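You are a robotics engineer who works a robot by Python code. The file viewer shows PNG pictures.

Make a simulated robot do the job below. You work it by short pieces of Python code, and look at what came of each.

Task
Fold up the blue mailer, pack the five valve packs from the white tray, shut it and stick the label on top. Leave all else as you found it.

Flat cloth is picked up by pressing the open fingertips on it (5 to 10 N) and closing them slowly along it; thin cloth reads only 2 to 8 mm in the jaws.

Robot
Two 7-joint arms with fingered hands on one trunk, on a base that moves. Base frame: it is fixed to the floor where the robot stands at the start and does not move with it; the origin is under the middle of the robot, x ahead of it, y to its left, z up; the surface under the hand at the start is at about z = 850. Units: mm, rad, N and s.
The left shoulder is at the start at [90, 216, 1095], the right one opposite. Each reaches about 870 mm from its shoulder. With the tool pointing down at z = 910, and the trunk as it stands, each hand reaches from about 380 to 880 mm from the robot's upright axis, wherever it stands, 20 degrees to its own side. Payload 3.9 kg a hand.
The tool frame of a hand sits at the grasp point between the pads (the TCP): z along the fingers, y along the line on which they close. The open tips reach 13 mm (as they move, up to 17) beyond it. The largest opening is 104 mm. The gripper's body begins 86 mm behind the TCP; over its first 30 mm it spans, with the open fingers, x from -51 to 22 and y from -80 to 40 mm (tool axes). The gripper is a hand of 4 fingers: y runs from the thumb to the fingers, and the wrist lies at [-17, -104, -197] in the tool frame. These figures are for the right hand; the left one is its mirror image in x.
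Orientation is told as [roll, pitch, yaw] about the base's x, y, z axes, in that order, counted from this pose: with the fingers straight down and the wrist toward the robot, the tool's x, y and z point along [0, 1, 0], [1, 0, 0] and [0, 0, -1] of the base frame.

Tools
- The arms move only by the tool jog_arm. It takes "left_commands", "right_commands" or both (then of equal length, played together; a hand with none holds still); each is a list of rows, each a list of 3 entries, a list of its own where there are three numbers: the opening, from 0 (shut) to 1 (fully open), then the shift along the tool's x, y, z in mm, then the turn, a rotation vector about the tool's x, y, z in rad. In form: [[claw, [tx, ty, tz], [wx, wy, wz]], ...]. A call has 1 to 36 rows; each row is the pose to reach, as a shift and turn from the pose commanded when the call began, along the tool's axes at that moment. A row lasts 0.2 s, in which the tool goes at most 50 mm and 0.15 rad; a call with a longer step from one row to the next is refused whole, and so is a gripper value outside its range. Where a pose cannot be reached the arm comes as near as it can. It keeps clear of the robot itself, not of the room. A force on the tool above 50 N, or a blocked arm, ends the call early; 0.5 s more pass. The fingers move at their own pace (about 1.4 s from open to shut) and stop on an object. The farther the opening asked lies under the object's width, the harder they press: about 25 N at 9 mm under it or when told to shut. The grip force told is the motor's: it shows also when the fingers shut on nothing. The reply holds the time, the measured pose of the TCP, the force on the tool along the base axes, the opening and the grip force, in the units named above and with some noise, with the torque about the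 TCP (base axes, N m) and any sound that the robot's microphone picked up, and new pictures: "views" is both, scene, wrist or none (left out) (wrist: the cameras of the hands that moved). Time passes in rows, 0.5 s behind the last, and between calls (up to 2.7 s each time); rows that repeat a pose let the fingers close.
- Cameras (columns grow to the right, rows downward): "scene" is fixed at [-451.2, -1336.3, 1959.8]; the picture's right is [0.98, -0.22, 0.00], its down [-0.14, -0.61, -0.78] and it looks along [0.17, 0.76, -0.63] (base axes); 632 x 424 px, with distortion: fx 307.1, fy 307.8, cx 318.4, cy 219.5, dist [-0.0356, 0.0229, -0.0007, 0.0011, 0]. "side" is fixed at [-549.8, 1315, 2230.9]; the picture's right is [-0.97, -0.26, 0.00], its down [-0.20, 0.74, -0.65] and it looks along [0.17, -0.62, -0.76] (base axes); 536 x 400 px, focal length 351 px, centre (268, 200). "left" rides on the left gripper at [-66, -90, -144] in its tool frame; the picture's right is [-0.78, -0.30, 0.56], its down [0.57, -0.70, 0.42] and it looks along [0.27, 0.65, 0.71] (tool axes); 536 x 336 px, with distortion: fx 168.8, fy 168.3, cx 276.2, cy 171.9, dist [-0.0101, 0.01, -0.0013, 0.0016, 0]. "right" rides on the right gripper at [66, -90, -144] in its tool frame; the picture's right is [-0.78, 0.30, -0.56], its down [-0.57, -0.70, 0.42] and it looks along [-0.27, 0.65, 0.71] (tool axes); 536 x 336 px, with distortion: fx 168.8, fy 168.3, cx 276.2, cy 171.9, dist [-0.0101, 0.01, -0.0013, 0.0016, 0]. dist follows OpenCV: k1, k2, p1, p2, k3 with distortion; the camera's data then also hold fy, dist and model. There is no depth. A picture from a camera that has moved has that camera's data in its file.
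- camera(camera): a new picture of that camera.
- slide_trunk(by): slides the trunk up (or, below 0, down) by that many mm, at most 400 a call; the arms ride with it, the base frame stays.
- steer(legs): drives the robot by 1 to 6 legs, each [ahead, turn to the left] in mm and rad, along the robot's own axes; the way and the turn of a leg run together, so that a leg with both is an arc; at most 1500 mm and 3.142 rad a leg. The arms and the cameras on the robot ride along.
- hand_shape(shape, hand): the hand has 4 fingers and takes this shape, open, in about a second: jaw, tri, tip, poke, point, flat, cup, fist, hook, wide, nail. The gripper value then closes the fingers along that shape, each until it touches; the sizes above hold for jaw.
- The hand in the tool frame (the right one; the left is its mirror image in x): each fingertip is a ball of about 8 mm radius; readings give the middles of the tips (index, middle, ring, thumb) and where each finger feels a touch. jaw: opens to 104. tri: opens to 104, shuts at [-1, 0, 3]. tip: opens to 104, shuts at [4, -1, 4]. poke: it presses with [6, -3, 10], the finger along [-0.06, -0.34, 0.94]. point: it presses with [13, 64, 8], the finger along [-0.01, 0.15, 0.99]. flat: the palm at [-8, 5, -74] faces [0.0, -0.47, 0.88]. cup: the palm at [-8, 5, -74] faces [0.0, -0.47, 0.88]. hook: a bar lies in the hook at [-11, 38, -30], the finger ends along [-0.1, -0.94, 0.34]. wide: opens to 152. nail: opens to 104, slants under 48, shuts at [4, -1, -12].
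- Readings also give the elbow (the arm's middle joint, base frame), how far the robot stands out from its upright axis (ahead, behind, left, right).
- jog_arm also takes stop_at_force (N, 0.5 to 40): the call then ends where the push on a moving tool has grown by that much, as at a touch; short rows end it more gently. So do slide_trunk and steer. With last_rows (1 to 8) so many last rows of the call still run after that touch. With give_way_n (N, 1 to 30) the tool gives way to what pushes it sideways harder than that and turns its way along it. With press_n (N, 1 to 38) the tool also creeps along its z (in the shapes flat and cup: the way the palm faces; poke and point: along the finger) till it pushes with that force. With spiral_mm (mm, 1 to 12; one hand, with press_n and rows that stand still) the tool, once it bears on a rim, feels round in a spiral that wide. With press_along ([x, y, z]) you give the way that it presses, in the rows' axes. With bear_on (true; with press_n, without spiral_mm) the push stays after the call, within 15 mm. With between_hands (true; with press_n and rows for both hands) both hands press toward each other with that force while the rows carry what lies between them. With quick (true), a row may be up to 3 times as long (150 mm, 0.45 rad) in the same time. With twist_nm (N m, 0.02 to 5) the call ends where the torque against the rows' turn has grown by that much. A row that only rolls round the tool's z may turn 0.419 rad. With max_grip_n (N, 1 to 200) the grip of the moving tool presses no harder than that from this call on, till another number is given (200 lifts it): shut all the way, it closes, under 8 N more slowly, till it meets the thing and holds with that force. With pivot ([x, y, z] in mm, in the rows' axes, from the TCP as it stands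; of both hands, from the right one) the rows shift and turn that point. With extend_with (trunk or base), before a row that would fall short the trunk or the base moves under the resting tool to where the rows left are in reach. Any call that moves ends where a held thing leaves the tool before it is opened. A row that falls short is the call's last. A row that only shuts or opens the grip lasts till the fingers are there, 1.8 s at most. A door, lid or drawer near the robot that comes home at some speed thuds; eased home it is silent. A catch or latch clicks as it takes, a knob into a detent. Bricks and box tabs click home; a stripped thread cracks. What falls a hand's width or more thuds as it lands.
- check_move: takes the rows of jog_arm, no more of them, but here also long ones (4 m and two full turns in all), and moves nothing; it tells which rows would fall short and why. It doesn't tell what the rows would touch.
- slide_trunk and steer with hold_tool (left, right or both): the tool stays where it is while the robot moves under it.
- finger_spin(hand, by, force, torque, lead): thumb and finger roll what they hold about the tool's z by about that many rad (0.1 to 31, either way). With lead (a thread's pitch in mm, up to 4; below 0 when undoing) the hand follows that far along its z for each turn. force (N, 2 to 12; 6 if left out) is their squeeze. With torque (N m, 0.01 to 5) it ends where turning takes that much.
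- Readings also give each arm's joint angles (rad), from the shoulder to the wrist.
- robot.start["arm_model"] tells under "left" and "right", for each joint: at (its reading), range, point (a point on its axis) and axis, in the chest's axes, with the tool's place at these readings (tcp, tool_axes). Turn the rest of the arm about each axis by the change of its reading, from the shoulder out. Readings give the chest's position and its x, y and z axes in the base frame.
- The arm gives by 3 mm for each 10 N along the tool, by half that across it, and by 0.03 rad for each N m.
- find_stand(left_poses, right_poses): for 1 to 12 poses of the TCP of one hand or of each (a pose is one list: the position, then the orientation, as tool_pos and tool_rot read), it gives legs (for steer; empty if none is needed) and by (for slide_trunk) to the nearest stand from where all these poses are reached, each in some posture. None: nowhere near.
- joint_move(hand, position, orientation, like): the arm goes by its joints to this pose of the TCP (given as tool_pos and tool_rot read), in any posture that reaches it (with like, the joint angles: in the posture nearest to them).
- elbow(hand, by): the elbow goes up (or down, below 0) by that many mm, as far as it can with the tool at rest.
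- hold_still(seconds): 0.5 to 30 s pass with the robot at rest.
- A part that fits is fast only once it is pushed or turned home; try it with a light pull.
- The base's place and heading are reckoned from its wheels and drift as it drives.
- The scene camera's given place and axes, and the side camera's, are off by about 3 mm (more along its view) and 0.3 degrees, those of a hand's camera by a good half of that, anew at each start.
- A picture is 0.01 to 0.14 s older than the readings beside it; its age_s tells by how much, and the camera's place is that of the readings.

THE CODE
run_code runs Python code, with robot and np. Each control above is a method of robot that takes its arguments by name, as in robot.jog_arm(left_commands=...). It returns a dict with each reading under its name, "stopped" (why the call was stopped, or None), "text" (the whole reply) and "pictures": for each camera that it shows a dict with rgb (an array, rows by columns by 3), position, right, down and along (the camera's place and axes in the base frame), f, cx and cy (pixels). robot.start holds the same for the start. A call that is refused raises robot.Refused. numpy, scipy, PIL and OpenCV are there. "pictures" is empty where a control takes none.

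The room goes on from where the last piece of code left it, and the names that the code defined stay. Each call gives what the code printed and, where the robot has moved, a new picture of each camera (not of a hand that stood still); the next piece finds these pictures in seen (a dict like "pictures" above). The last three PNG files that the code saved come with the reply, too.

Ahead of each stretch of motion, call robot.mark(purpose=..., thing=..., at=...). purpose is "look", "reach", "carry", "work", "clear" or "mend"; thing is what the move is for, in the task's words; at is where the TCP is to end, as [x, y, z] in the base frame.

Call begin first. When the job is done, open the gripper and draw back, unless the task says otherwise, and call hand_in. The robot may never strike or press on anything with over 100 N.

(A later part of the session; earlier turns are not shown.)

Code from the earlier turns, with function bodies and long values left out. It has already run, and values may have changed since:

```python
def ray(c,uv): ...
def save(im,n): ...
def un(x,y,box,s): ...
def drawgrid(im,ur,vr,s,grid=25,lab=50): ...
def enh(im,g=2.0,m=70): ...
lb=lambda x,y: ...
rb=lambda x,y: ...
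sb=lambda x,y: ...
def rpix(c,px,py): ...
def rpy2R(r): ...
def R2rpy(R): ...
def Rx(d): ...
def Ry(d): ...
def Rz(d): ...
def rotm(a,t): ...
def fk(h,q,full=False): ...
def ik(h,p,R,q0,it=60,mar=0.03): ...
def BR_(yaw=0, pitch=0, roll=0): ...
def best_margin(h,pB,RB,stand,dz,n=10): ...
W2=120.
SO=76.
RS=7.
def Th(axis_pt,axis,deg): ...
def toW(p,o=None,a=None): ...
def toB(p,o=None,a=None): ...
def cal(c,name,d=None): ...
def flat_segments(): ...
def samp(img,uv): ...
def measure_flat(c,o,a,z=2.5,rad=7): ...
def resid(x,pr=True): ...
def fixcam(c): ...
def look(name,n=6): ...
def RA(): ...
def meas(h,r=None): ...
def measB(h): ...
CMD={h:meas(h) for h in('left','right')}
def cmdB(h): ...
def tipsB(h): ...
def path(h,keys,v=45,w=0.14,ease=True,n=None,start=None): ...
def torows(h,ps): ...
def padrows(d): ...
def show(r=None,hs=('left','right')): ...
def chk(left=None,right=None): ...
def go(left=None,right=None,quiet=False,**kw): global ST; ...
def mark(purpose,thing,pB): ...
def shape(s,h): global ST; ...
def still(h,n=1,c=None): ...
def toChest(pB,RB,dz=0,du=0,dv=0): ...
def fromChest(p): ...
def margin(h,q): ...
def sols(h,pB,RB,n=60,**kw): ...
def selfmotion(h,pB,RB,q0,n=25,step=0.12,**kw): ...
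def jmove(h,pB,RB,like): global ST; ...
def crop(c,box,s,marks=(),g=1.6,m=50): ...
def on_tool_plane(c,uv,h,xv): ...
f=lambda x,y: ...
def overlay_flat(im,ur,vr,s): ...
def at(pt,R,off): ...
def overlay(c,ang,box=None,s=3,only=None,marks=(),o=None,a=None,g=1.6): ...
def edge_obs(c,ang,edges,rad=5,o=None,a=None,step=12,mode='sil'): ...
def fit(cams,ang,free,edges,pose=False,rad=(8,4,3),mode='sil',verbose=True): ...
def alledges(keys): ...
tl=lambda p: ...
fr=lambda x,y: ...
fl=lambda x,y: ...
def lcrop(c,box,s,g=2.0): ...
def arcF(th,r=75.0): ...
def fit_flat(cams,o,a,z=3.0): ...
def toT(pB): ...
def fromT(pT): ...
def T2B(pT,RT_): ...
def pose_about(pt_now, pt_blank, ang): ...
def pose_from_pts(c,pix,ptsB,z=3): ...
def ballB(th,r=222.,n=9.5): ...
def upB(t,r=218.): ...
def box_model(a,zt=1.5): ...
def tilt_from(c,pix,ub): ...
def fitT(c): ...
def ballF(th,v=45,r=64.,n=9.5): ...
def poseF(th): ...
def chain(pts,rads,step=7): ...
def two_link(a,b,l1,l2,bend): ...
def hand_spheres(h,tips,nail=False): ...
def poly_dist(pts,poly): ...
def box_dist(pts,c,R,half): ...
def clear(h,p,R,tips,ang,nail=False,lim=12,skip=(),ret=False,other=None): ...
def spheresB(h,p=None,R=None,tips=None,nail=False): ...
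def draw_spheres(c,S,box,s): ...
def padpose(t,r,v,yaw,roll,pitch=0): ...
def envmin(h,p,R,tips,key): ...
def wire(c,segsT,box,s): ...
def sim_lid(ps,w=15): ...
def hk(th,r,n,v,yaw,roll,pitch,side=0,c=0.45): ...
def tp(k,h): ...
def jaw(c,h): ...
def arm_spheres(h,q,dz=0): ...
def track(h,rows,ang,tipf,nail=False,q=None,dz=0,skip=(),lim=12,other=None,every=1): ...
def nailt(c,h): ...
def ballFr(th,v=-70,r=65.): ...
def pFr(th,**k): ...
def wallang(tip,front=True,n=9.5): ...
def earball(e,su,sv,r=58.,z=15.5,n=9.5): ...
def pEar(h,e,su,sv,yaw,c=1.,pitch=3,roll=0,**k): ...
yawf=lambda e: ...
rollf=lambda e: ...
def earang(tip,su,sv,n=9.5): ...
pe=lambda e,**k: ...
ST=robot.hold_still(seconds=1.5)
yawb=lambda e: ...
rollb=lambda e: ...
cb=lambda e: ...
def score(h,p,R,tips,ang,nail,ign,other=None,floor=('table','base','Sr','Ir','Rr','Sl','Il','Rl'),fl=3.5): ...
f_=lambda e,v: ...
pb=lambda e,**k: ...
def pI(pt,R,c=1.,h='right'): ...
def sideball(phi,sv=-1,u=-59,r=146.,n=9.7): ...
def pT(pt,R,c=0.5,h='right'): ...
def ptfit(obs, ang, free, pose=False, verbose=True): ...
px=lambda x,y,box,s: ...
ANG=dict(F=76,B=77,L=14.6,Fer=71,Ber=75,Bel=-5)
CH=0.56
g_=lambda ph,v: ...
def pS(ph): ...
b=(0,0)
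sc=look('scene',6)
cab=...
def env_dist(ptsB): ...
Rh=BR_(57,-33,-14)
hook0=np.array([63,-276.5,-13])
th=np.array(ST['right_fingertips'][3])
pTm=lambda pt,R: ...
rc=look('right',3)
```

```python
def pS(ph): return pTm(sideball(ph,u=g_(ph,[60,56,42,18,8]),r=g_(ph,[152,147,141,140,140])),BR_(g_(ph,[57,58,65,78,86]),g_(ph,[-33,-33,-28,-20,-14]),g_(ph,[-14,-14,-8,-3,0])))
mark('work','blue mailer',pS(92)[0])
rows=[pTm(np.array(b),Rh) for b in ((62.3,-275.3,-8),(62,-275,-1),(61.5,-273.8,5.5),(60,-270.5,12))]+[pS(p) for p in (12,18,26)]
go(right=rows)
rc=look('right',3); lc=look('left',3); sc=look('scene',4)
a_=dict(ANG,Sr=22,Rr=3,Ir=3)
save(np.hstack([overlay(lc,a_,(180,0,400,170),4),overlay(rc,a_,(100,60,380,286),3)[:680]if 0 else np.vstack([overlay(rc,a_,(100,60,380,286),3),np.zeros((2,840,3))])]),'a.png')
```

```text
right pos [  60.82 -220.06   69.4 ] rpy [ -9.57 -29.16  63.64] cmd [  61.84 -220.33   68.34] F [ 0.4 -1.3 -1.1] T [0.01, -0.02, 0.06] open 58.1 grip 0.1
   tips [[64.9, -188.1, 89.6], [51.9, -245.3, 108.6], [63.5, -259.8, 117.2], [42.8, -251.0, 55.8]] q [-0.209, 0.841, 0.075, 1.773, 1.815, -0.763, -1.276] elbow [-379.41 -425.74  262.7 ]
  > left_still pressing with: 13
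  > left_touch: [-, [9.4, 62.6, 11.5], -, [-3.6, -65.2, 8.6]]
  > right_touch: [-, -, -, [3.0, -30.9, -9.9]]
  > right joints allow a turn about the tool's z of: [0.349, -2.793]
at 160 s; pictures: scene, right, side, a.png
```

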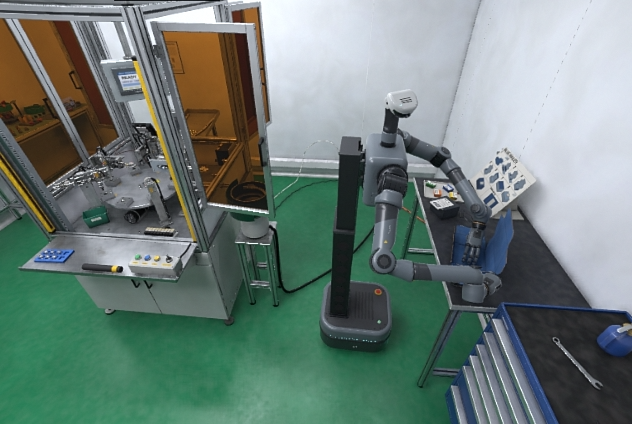

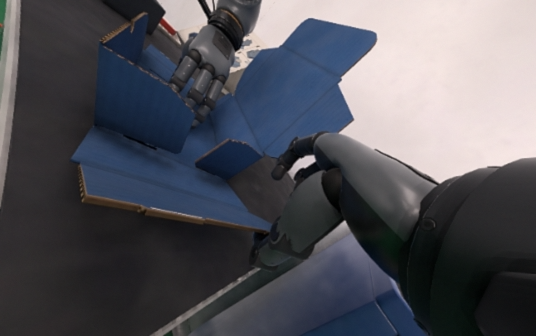

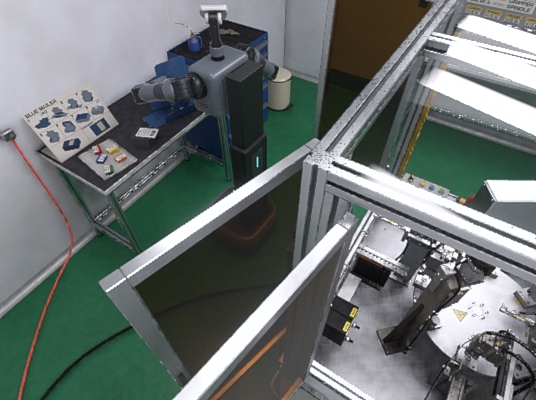

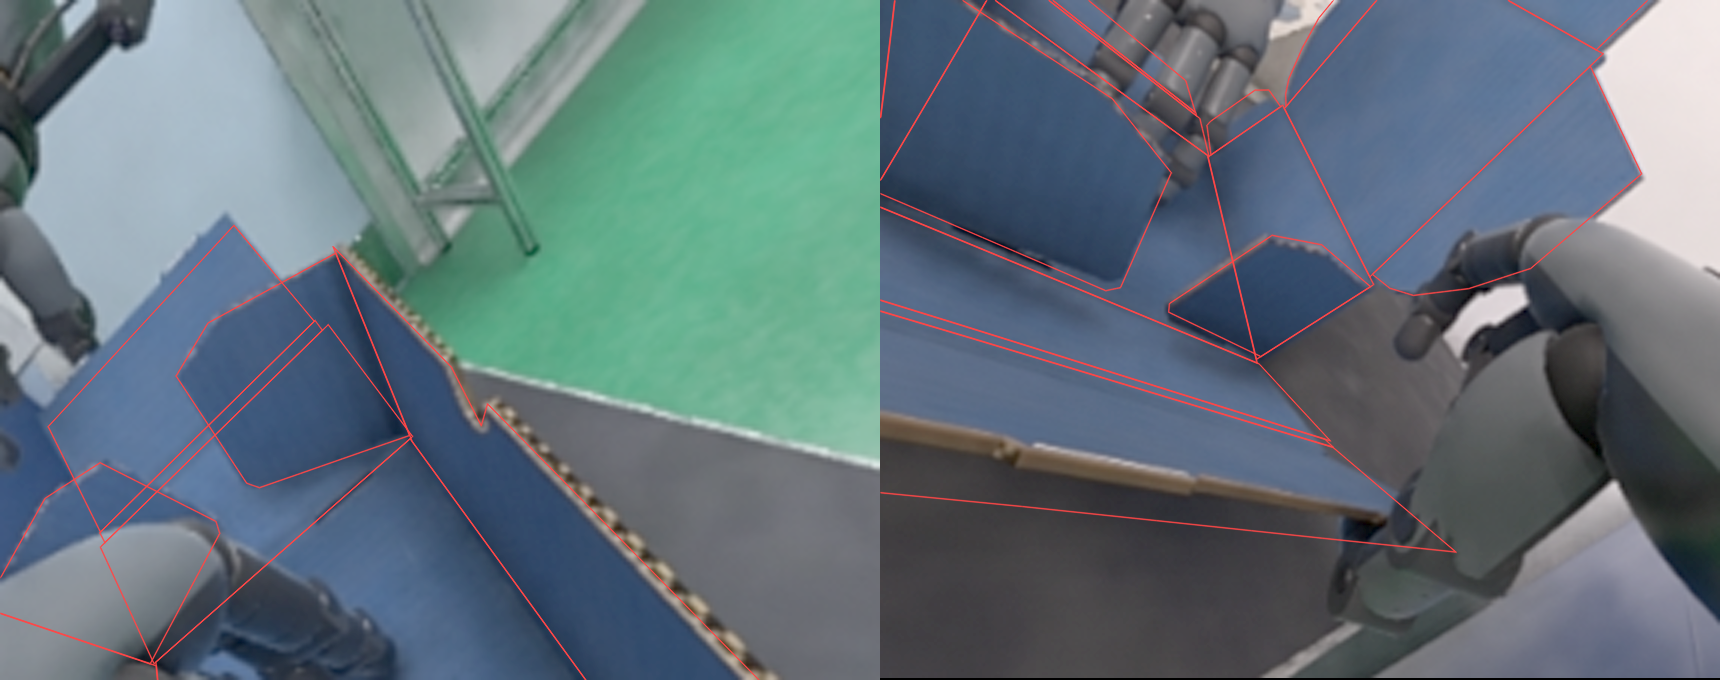

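```python
def pS(ph): return pTm(sideball(ph,u=g_(ph,[60,56,42,15,0]),r=g_(ph,[152,147,140,135,133])),BR_(g_(ph,[57,58,65,78,86]),g_(ph,[-33,-33,-28,-20,-14]),g_(ph,[-14,-14,-8,-3,0])))
go(right=[pS(p) for p in (33,43,54,65,76,86,93)])
rc=look('right',3); lc=look('left',3); sc=look('scene',4)
a_=dict(ANG,Sr=85,Rr=8,Ir=8,Fer=88,Ber=88)
save(np.hstack([overlay(lc,a_,(150,0,400,227),3)[:680],np.vstack([overlay(rc,a_,(100,60,400,286),3),np.zeros((2,900,3))])]),'a.png')
save(np.hstack([crop(sc,(420,205,520,315),8),overlay(sc,a_,(420,205,520,315),8)]),'b.png')
```

```text
right pos [  1.03 -86.26 138.7 ] rpy [ -0.29 -14.15  86.16] cmd [  2.87 -84.61 138.17] F [ 0.62 -0.91  0.7 ] T [-0.02, -0.02, 0.0] open 58.3 grip 0.1
   tips [[-6.6, -51.5, 151.9], [10.8, -102.2, 182.4], [28.9, -108.1, 189.9], [-3.1, -125.1, 134.7]] q [0.134, 1.042, -0.251, 2.009, 1.674, -1.038, -0.838] elbow [-286.37 -430.56  310.2 ]
  > left_still pressing with: 13
  > left_touch: [-, [10.5, 63.6, 11.6], -, [-4.0, -63.5, 8.5]]
  > right_touch: [-, -, -, [0.6, -31.5, -2.4]]
  > right joints allow a turn about the tool's z of: [2.443, -2.793]
at 164 s; pictures: scene, right, side, a.png, b.png
```

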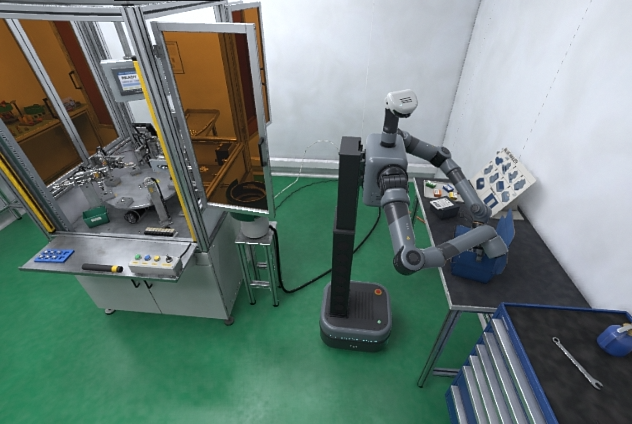

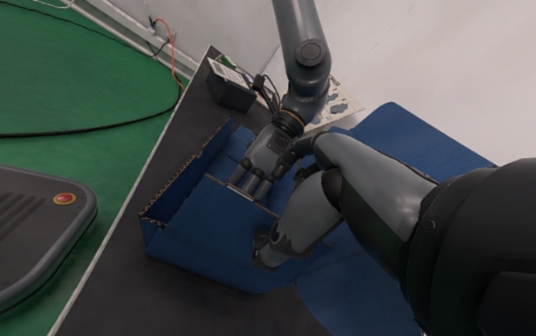

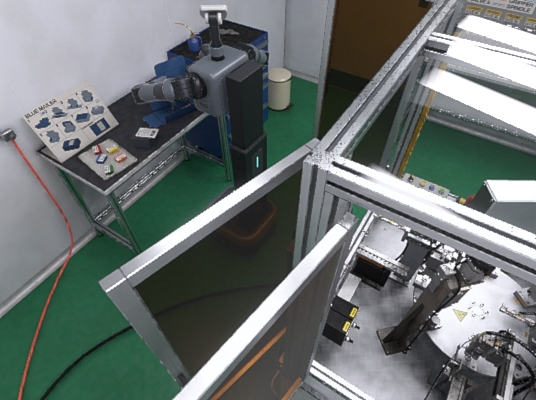

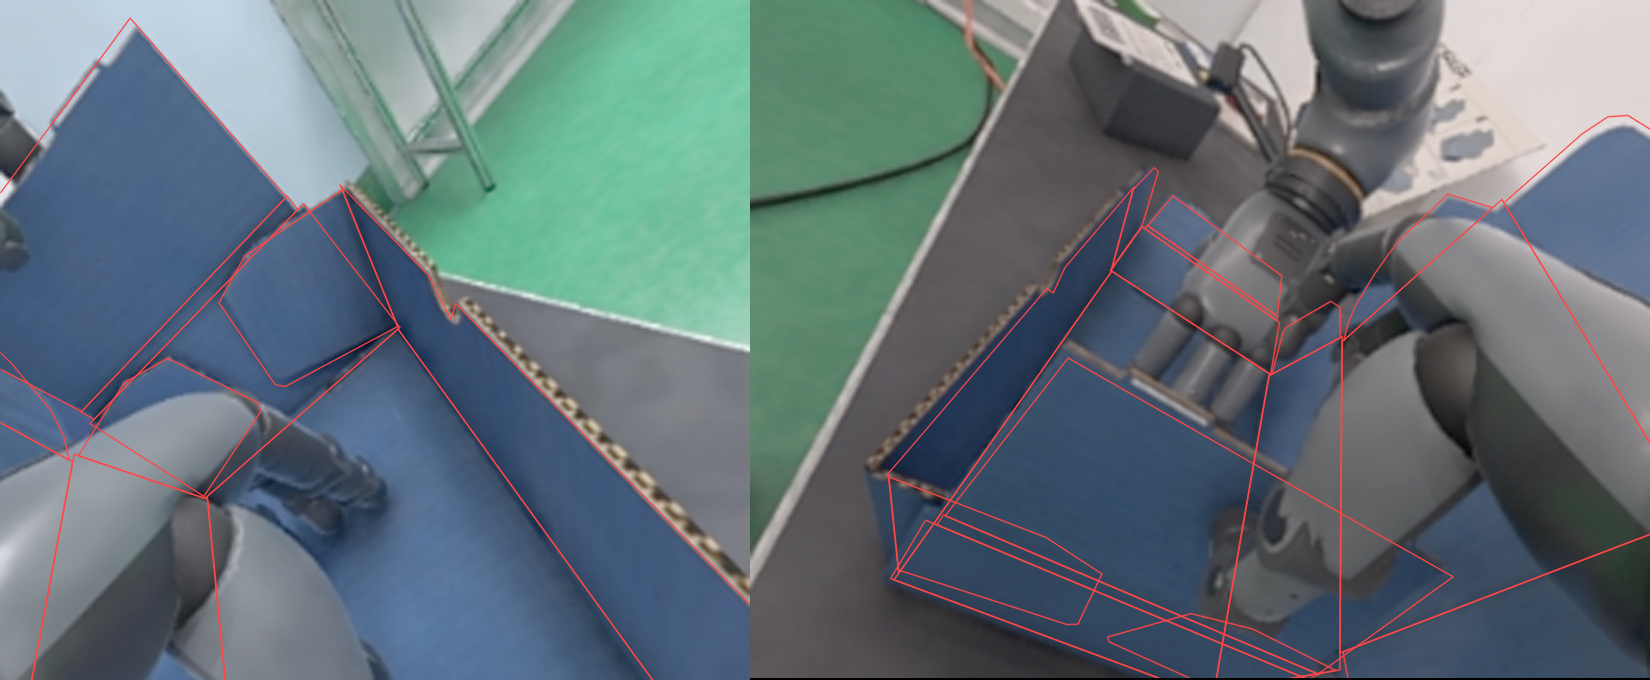

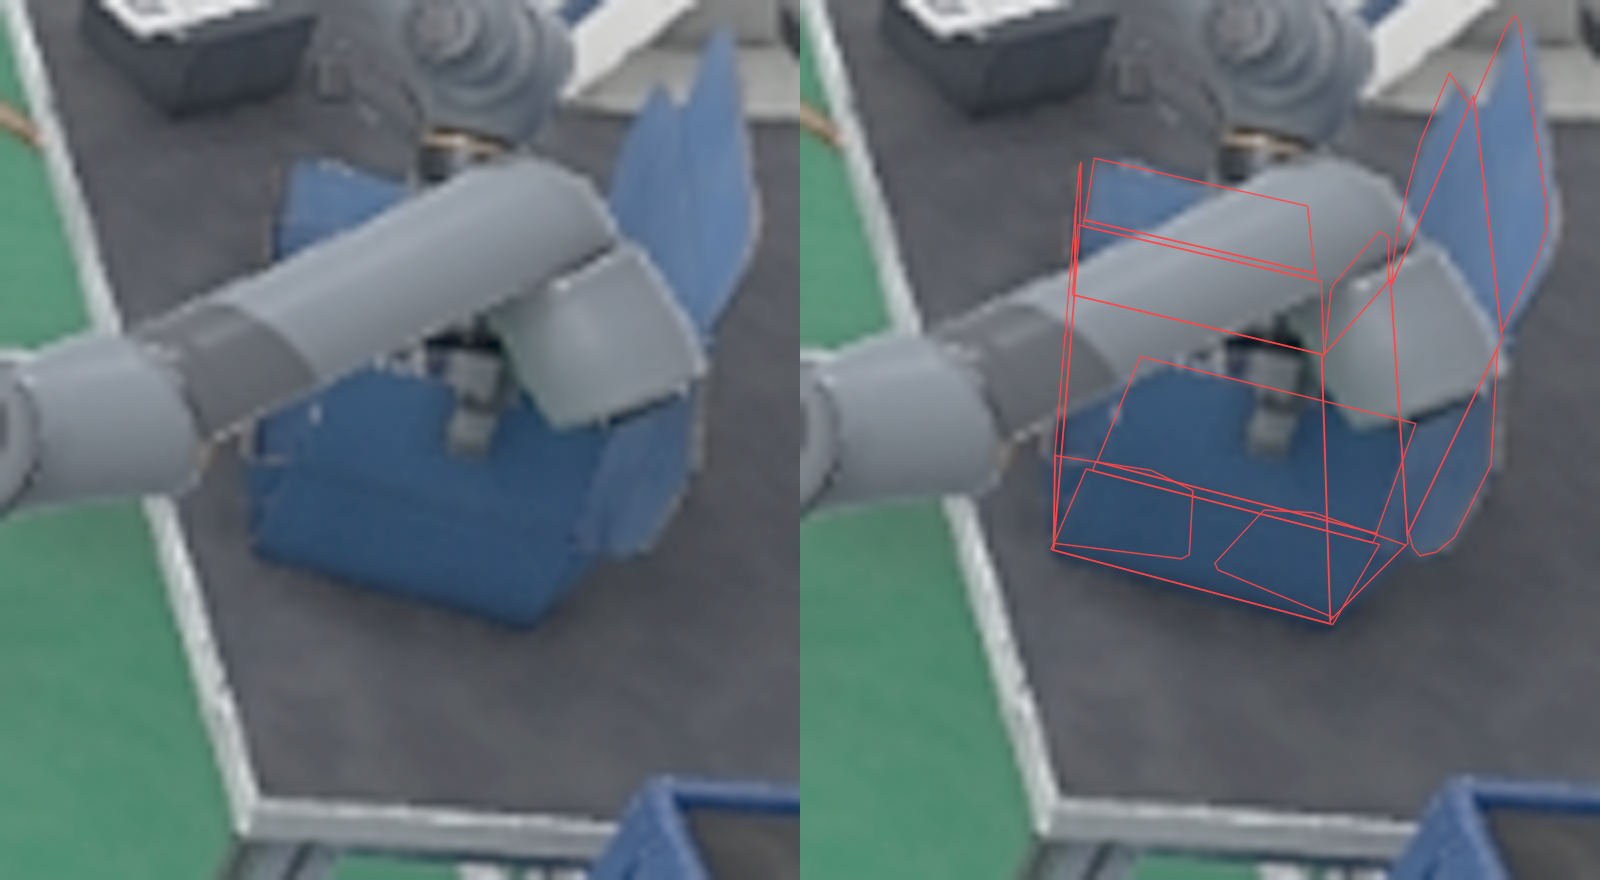

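```python
ANG.update(F=74,B=76,L=15,Fer=90,Ber=90)
def rollball(rho,r,u=0,phi=91.,sv=-1,n=9.7):
    d=lambda a:np.array([np.cos(np.radians(a)),np.sin(np.radians(a))])   # (outward, up)
    h=np.array([W2,1.5])+SO*d(phi)+RS*d(phi+rho/2); b=h+r*d(phi+rho)+n*d(phi+rho-90)
    return np.array([u,sv*b[0],b[1]])
othL=spheresB('left')
k_=lambda rho,v:np.interp(rho,[10,30,60,90],v)
def pRo(rho): 
    c=k_(rho,[0.56,0.56,0.45,0.3]); R=BR_(86,k_(rho,[-15,-18,-28,-32]))
    return (at(rollball(rho,k_(rho,[60,64,62,57]),phi=k_(rho,[89,92,92,91])),R,nailt(c,'right')[3]+[0,0,1]),R,c)
rh=[14,24,36,48,60,72,84,92]
q=track('right',[pRo(r) for r in rh],lambda i:dict(ANG,Sr=91,Rr=rh[i]/2,Ir=rh[i]/2),nailt,nail=True,lim=20,other=othL)
print([ (r,rollball(r,60).round(0).tolist()) for r in rh])
```

```text
0 [  3. -77. 150.] q [ 0.2  1.  -0.2  2.   1.7 -1.  -0.8]   | thumb_tip/Ir:4
1 [  3. -61. 150.] q [ 0.2  1.  -0.3  2.   1.7 -1.  -0.8]   | thumb_tip/Ir:0 thumb/Ir:19
2 [  3. -46. 146.] q [ 0.2  1.  -0.3  2.   1.7 -1.  -0.8]   | thumb_tip/Ir:-2 thumb/Ir:16
3 [  4. -36. 137.] q [ 0.2  0.9 -0.3  2.   1.7 -1.  -0.9]   | thumb_tip/Ir:-1 thumb/Ir:14
4 [  4. -29. 125.] q [ 0.1  0.9 -0.3  1.9  1.8 -1.  -1. ]   | thumb_tip/Ir:-1 thumb/Ir:4
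5 [  4. -27. 113.] q [ 0.1  0.8 -0.3  1.9  1.8 -1.  -1.1]   | thumb/Ir:-0 thumb_tip/Ir:-0
6 [  4. -28. 100.] q [ 0.1  0.8 -0.3  1.8  1.8 -1.  -1.1]   | thumb/Ir:-5 thumb_tip/Ir:-4 index_tip/other:16 thumb/Rr:16 index/other:19
7 [  4. -29.  92.] q [ 0.1  0.8 -0.3  1.8  1.8 -1.  -1.2]   | thumb/Ir:-8 thumb_tip/Ir:-7 thumb/Rr:8 index_tip/other:11 index/other:12 thumb/Sr:15 thumb/Fer:18
[(14, [0.0, -112.0, 145.0]), (24, [0.0, -101.0, 143.0]), (36, [0.0, -88.0, 138.0]), (48, [0.0, -77.0, 131.0]), (60, [0.0, -67.0, 121.0]), (72, [0.0, -60.0, 110.0]), (84, [0.0, -55.0, 98.0]), (92, [0.0, -53.0, 89.0])]
at 164 s; pictures: none, as the robot has not moved
```

```python
def pRo(rho): 
    c=k_(rho,[0.56,0.56,0.5,0.25]); R=BR_(86,k_(rho,[-15,-17,-20,-16]))
    return (at(rollball(rho,k_(rho,[60,64,61,57]),phi=k_(rho,[89,92,92,91])),R,nailt(c,'right')[3]+[0,0,1]),R,c)
mark('work','blue mailer',pRo(90)[0])
go(right=[pRo(r) for r in (14,24,35,46,56)])
rc=look('right',3); lc=look('left',3); sc=look('scene',4)
a_=dict(ANG,Sr=92,Rr=26,Ir=26)
save(np.hstack([overlay(lc,a_,(150,0,350,170),4),crop(lc,(150,0,350,170),4)]),'a.png')
save(np.hstack([overlay(rc,a_,(100,100,330,336),3.5),crop(rc,(100,100,330,336),3.5)]),'b.png')
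```

```text
right pos [  2.95 -30.46 130.1 ] rpy [ -0.06 -19.54  86.22] cmd [  3.68 -30.39 127.45] F [-0.27 -1.39  0.7 ] T [-0.02, -0.03, 0.0] open 55.7 grip 9.4
   tips [[-4.9, -5.8, 146.1], [12.1, -51.5, 176.7], [31.6, -58.8, 183.4], [1.2, -63.2, 126.7]] q [0.201, 0.939, -0.347, 1.97, 1.637, -0.958, -0.836] elbow [-274.56 -405.4   289.4 ]
  > left_still pressing with: 13
  > left_touch: [-, [10.0, 63.5, 12.2], -, [-3.5, -63.4, 9.5]]
  > right_touch: [-, -, -, [5.1, -28.3, 3.1]]
  > right joints allow a turn about the tool's z of: [2.618, -2.793]
at 166 s; pictures: scene, right, side, a.png, b.png
```

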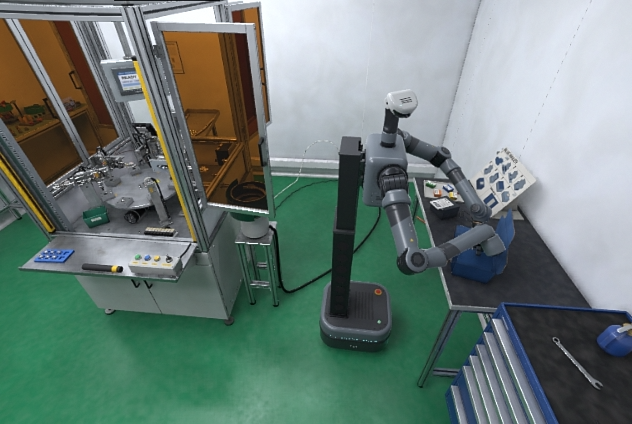

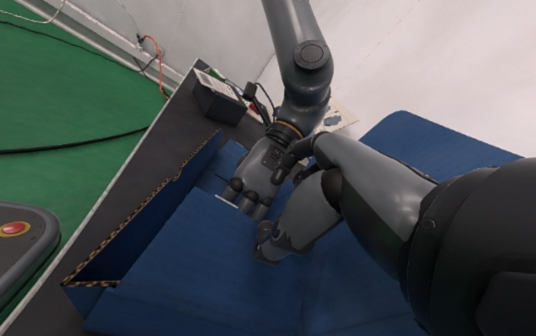

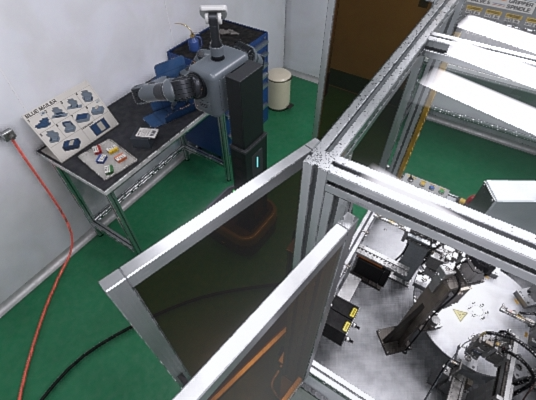

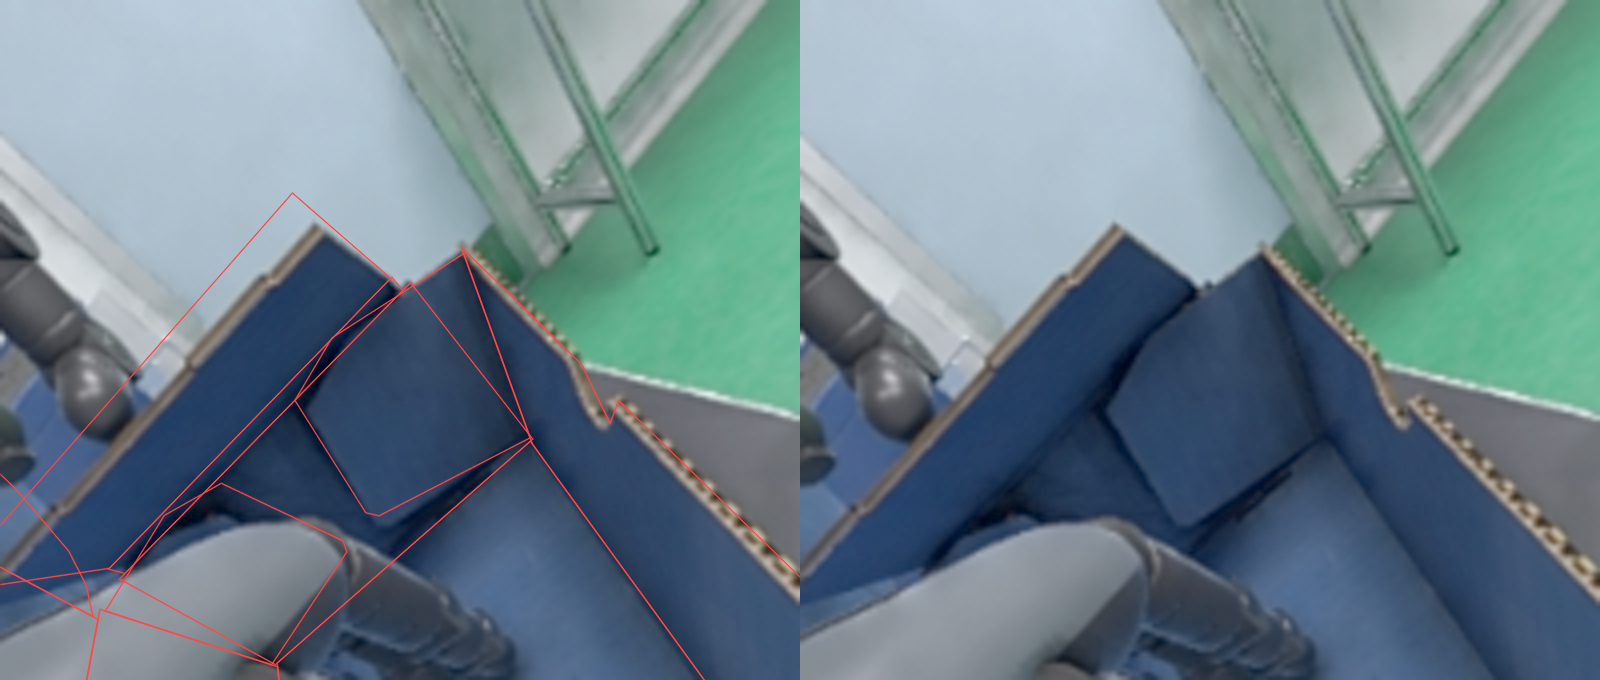

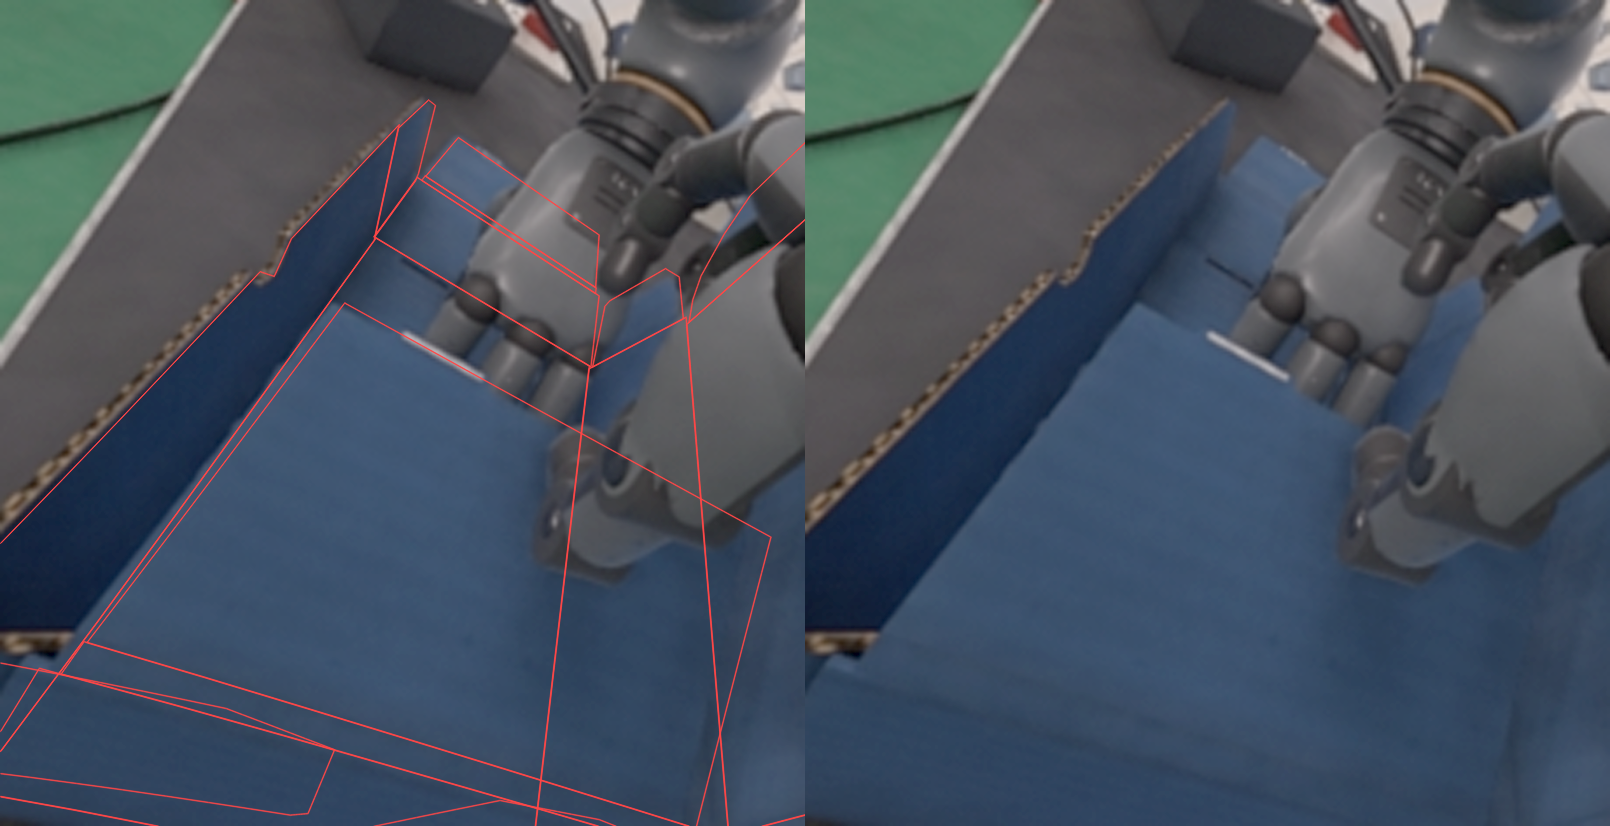

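```python
def pRt(rho,r,c,pitch,yaw=87,u=0): R=BR_(yaw,pitch); return (at(rollball(rho,r,u=u,phi=92),R,nailt(c,'right')[3]),R,c)
def pRi(rho,r,c,pitch,yaw=88,u=-8,phi=92): R=BR_(yaw,pitch); return (at(rollball(rho,r,u=u,phi=phi),R,nailt(c,'right')[0]),R,c)
spec=[62,68,74,79,84,90]
rows=[pRt(62,62,0.42,-22),pRt(68,52,0.33,-24),pRt(74,40,0.3,-23),pRt(79,27,0.3,-18),pRi(84,65,0.3,-10),pRi(90,60,0.3,-2)]
q=track('right',rows,lambda i:dict(ANG,Sr=92,Rr=spec[i]/2,Ir=spec[i]/2),nailt,nail=True,lim=16,other=othL)
for p,R,c in rows: print((p+nailt(c,'right')[[0,3]]@R.T).round(0).tolist())
```

```text
0 [  3. -28. 118.] q [ 0.2  0.9 -0.3  1.9  1.7 -1.  -0.9]   | thumb_tip/Ir:-0 thumb/Ir:5
1 [  3. -38. 108.] q [ 0.2  0.9 -0.3  1.9  1.7 -1.  -1. ]   | thumb_tip/Ir:-0 thumb/Ir:3
2 [  3. -48.  99.] q [ 0.1  0.9 -0.3  1.9  1.7 -1.  -1. ]   | thumb_tip/Ir:-0 thumb/Ir:1 index_tip/Ir:11 thumb/Rr:11 thumb_tip/Rr:12
3 [  3. -60.  91.] q [ 0.2  0.9 -0.3  1.9  1.7 -1.  -1. ]   | thumb_tip/Ir:-0 thumb/Ir:1 thumb/Rr:2 thumb_tip/Rr:3 index_tip/Ir:6 thumb/Sr:9 thumb_tip/Sr:10
4 [  0. -68.  81.] q [ 0.2  1.  -0.4  1.9  1.6 -1.  -0.9]   | thumb_tip/Ir:-4 thumb/Ir:-1 thumb/Rr:-1 thumb_tip/Rr:-1 index_tip/Ir:0 thumb/Sr:4 thumb_tip/Sr:4
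5 [  0. -74.  77.] q [ 0.3  1.  -0.5  1.9  1.4 -1.1 -0.7]   | thumb_tip/Ir:-2 index_tip/Ir:0 thumb_tip/Rr:1 thumb/Ir:3 thumb/Rr:3 index/Ir:6 thumb/Sr:6
[[-5.0, -6.0, 140.0], [0.0, -62.0, 119.0]]
[[-5.0, -21.0, 129.0], [0.0, -68.0, 110.0]]
[[-5.0, -32.0, 119.0], [-0.0, -76.0, 102.0]]
[[-5.0, -42.0, 109.0], [0.0, -88.0, 97.0]]
[[-8.0, -48.0, 97.0], [-2.0, -95.0, 90.0]]
[[-8.0, -52.0, 90.0], [-2.0, -99.0, 90.0]]
at 166 s; pictures: none, as the robot has not moved
```

```python
rows=[pRt(62,58,0.42,-22),pRt(68,49,0.33,-24),pRt(74,38,0.3,-23),pRt(79,26,0.3,-17),pRi(84,60,0.3,-9),pRi(90,56,0.3,-1)]
go(right=rows)
rc=look('right',3); lc=look('left',3); sc=look('scene',4)
a_=dict(ANG,Sr=92,Rr=45,Ir=45)
save(np.hstack([overlay(lc,a_,(150,0,350,170),4),crop(lc,(150,0,350,170),4)]),'a.png')
save(np.hstack([overlay(rc,a_,(100,100,330,336),3.5),crop(rc,(100,100,330,336),3.5)]),'b.png')
```

```text
right pos [ -2.22 -78.79  80.3 ] rpy [-0.11 -0.92 87.94] cmd [  0.23 -78.02  77.79] F [-0.25 -0.53  3.9 ] T [0.12, 0.04, -0.01] open 31.2 grip 0.1
   tips [[-10.3, -58.9, 93.5], [9.0, -83.6, 128.1], [27.8, -88.4, 136.1], [-2.7, -102.0, 94.2]] q [0.269, 1.009, -0.499, 1.955, 1.419, -1.072, -0.712] elbow [-259.3  -409.91  301.4 ]
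  > left_still pressing with: 13
  > left_touch: [-, [9.5, 62.9, 12.0], -, [-4.2, -63.7, 8.9]]
  > right_touch: [[10.1, 19.8, -5.5], -, -, -]
  > right joints allow a turn about the tool's z of: [2.618, -2.793]
at 170 s; pictures: scene, right, side, a.png, b.png
```

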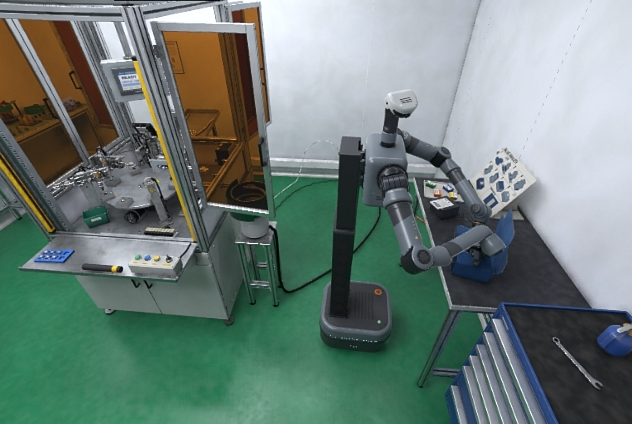

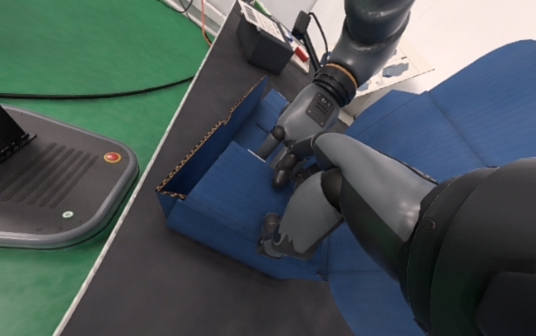

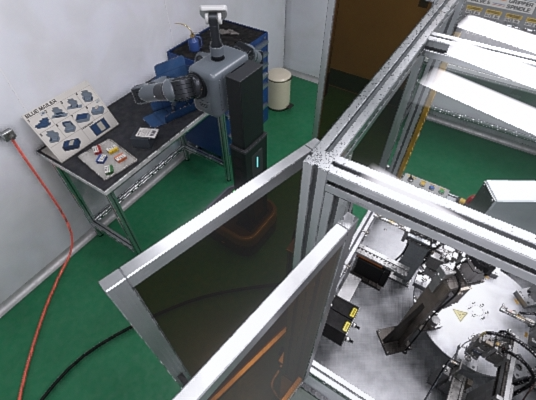

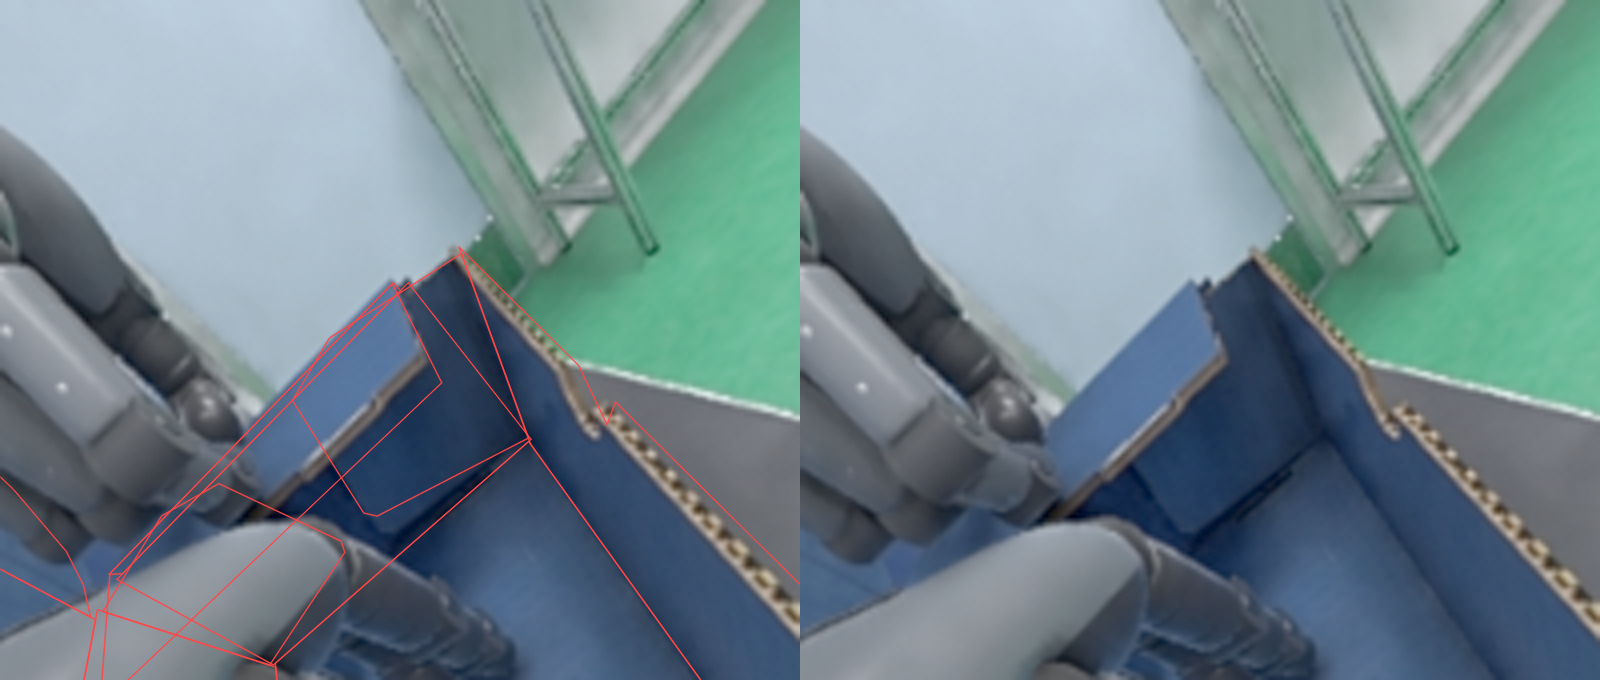

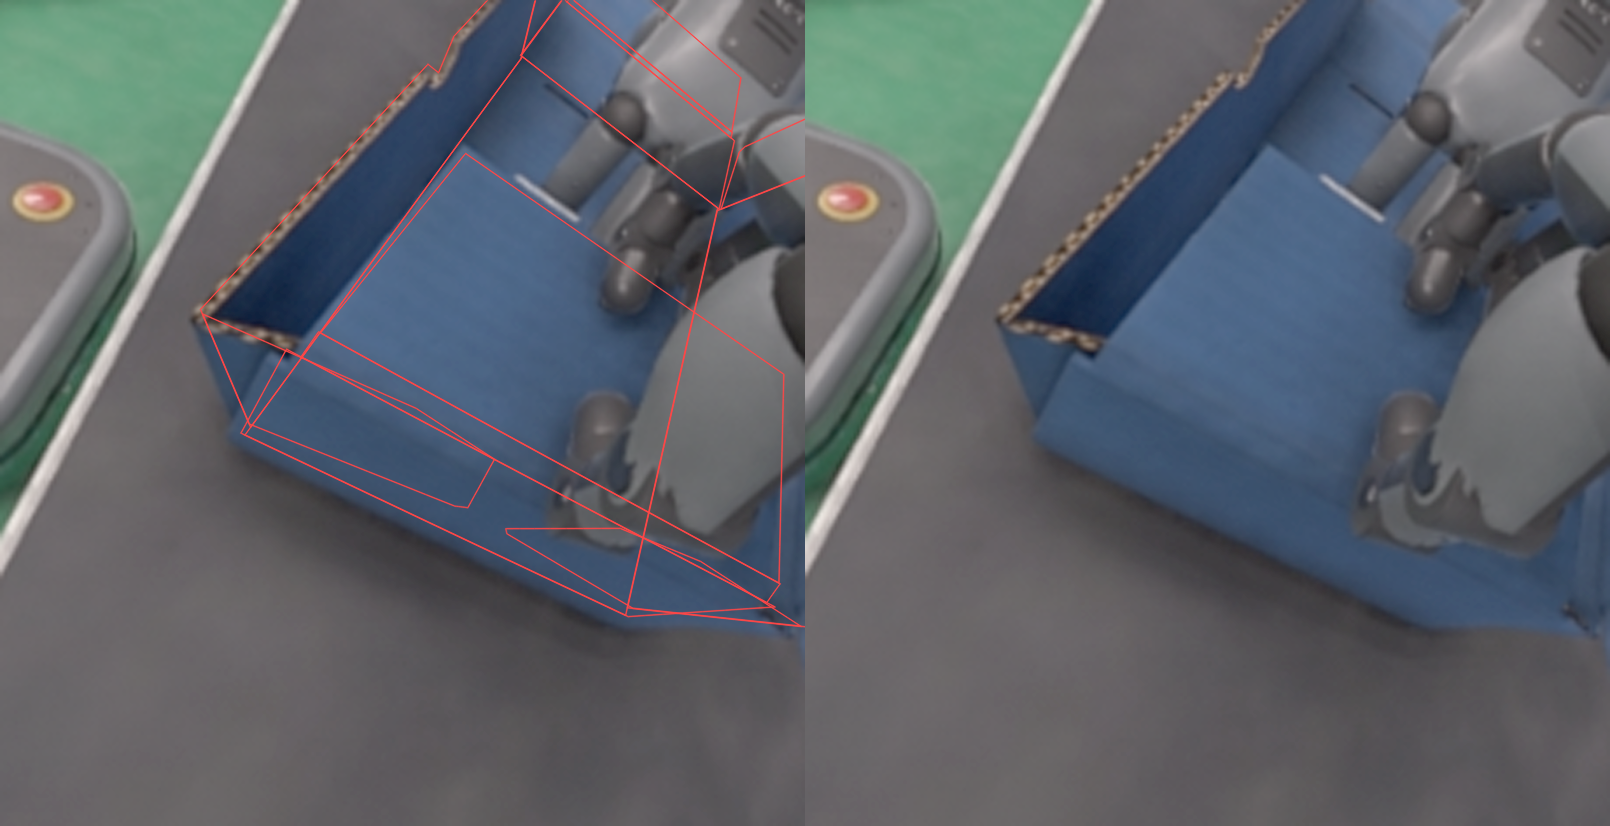

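```python
spec=[(92,0.42,3),(95,0.54,6),(99,0.66,8),(104,0.78,8),(109,0.9,8),(114,1.0,8)]
rows=[pRi(rho,54,c,pt,phi=90) for rho,c,pt in spec]
q=track('right',rows,lambda i:dict(ANG,Sr=90,Rr=spec[i][0]/2,Ir=spec[i][0]/2),nailt,nail=True,lim=16,other=othL)
go(right=rows)
rc=look('right',3); lc=look('left',3); sc=look('scene',4)
a_=dict(ANG,Sr=90,Rr=55,Ir=55)
save(np.hstack([overlay(lc,a_,(150,0,350,170),4),crop(lc,(150,0,350,170),4)]),'a.png')
save(np.hstack([overlay(rc,a_,(100,60,330,296),3.5),crop(rc,(100,60,330,296),3.5)]),'b.png')
```

```text
0 [  1. -90.  80.] q [ 0.3  1.  -0.5  2.   1.4 -1.1 -0.7]   | index_tip/Ir:0 thumb_tip/Ir:4 thumb_tip/Rr:4 index/Ir:5 thumb_tip/Sr:8
1 [  0. -96.  84.] q [ 0.3  1.  -0.5  2.   1.4 -1.2 -0.6]   | index_tip/Ir:0 index/Ir:9 thumb_tip/Rr:12 thumb_tip/Ir:12 thumb_tip/Sr:12
2 [   1. -101.   85.] q [ 0.3  1.  -0.6  2.   1.3 -1.2 -0.6]   | index_tip/Ir:0 index/Ir:13
3 [   1. -107.   83.] q [ 0.3  1.1 -0.5  2.   1.4 -1.2 -0.6]   | index_tip/Ir:0 index/Ir:16
4 [   2. -113.   82.] q [ 0.3  1.1 -0.5  2.   1.4 -1.2 -0.7]   | index_tip/Ir:0
5 [   2. -119.   79.] q [ 0.3  1.1 -0.5  2.   1.4 -1.2 -0.7]   | index_tip/Ir:0
right pos [   1.68 -120.     91.5 ] rpy [-0.17  5.9  88.05] cmd [   1.98 -118.85   79.34] F [-1.86 -6.7  23.5 ] T [1.08, 0.25, 0.13] open 92.5 grip 0.0
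   tips [[-7.8, -68.9, 81.0], [12.9, -119.0, 137.9], [31.8, -122.4, 145.7], [0.1, -178.5, 95.2]] q [0.288, 1.086, -0.49, 1.969, 1.417, -1.154, -0.689] elbow [-256.94 -423.54  325.5 ]
  > left_still pressing with: 13
  > left_touch: [-, [9.5, 63.3, 12.6], -, [-2.5, -65.2, 7.2]]
  > right_touch: [[11.8, 51.5, 10.1], -, -, -]
  > right joints allow a turn about the tool's z of: [2.793, -2.793]
at 174 s; pictures: scene, right, side, a.png, b.png
```

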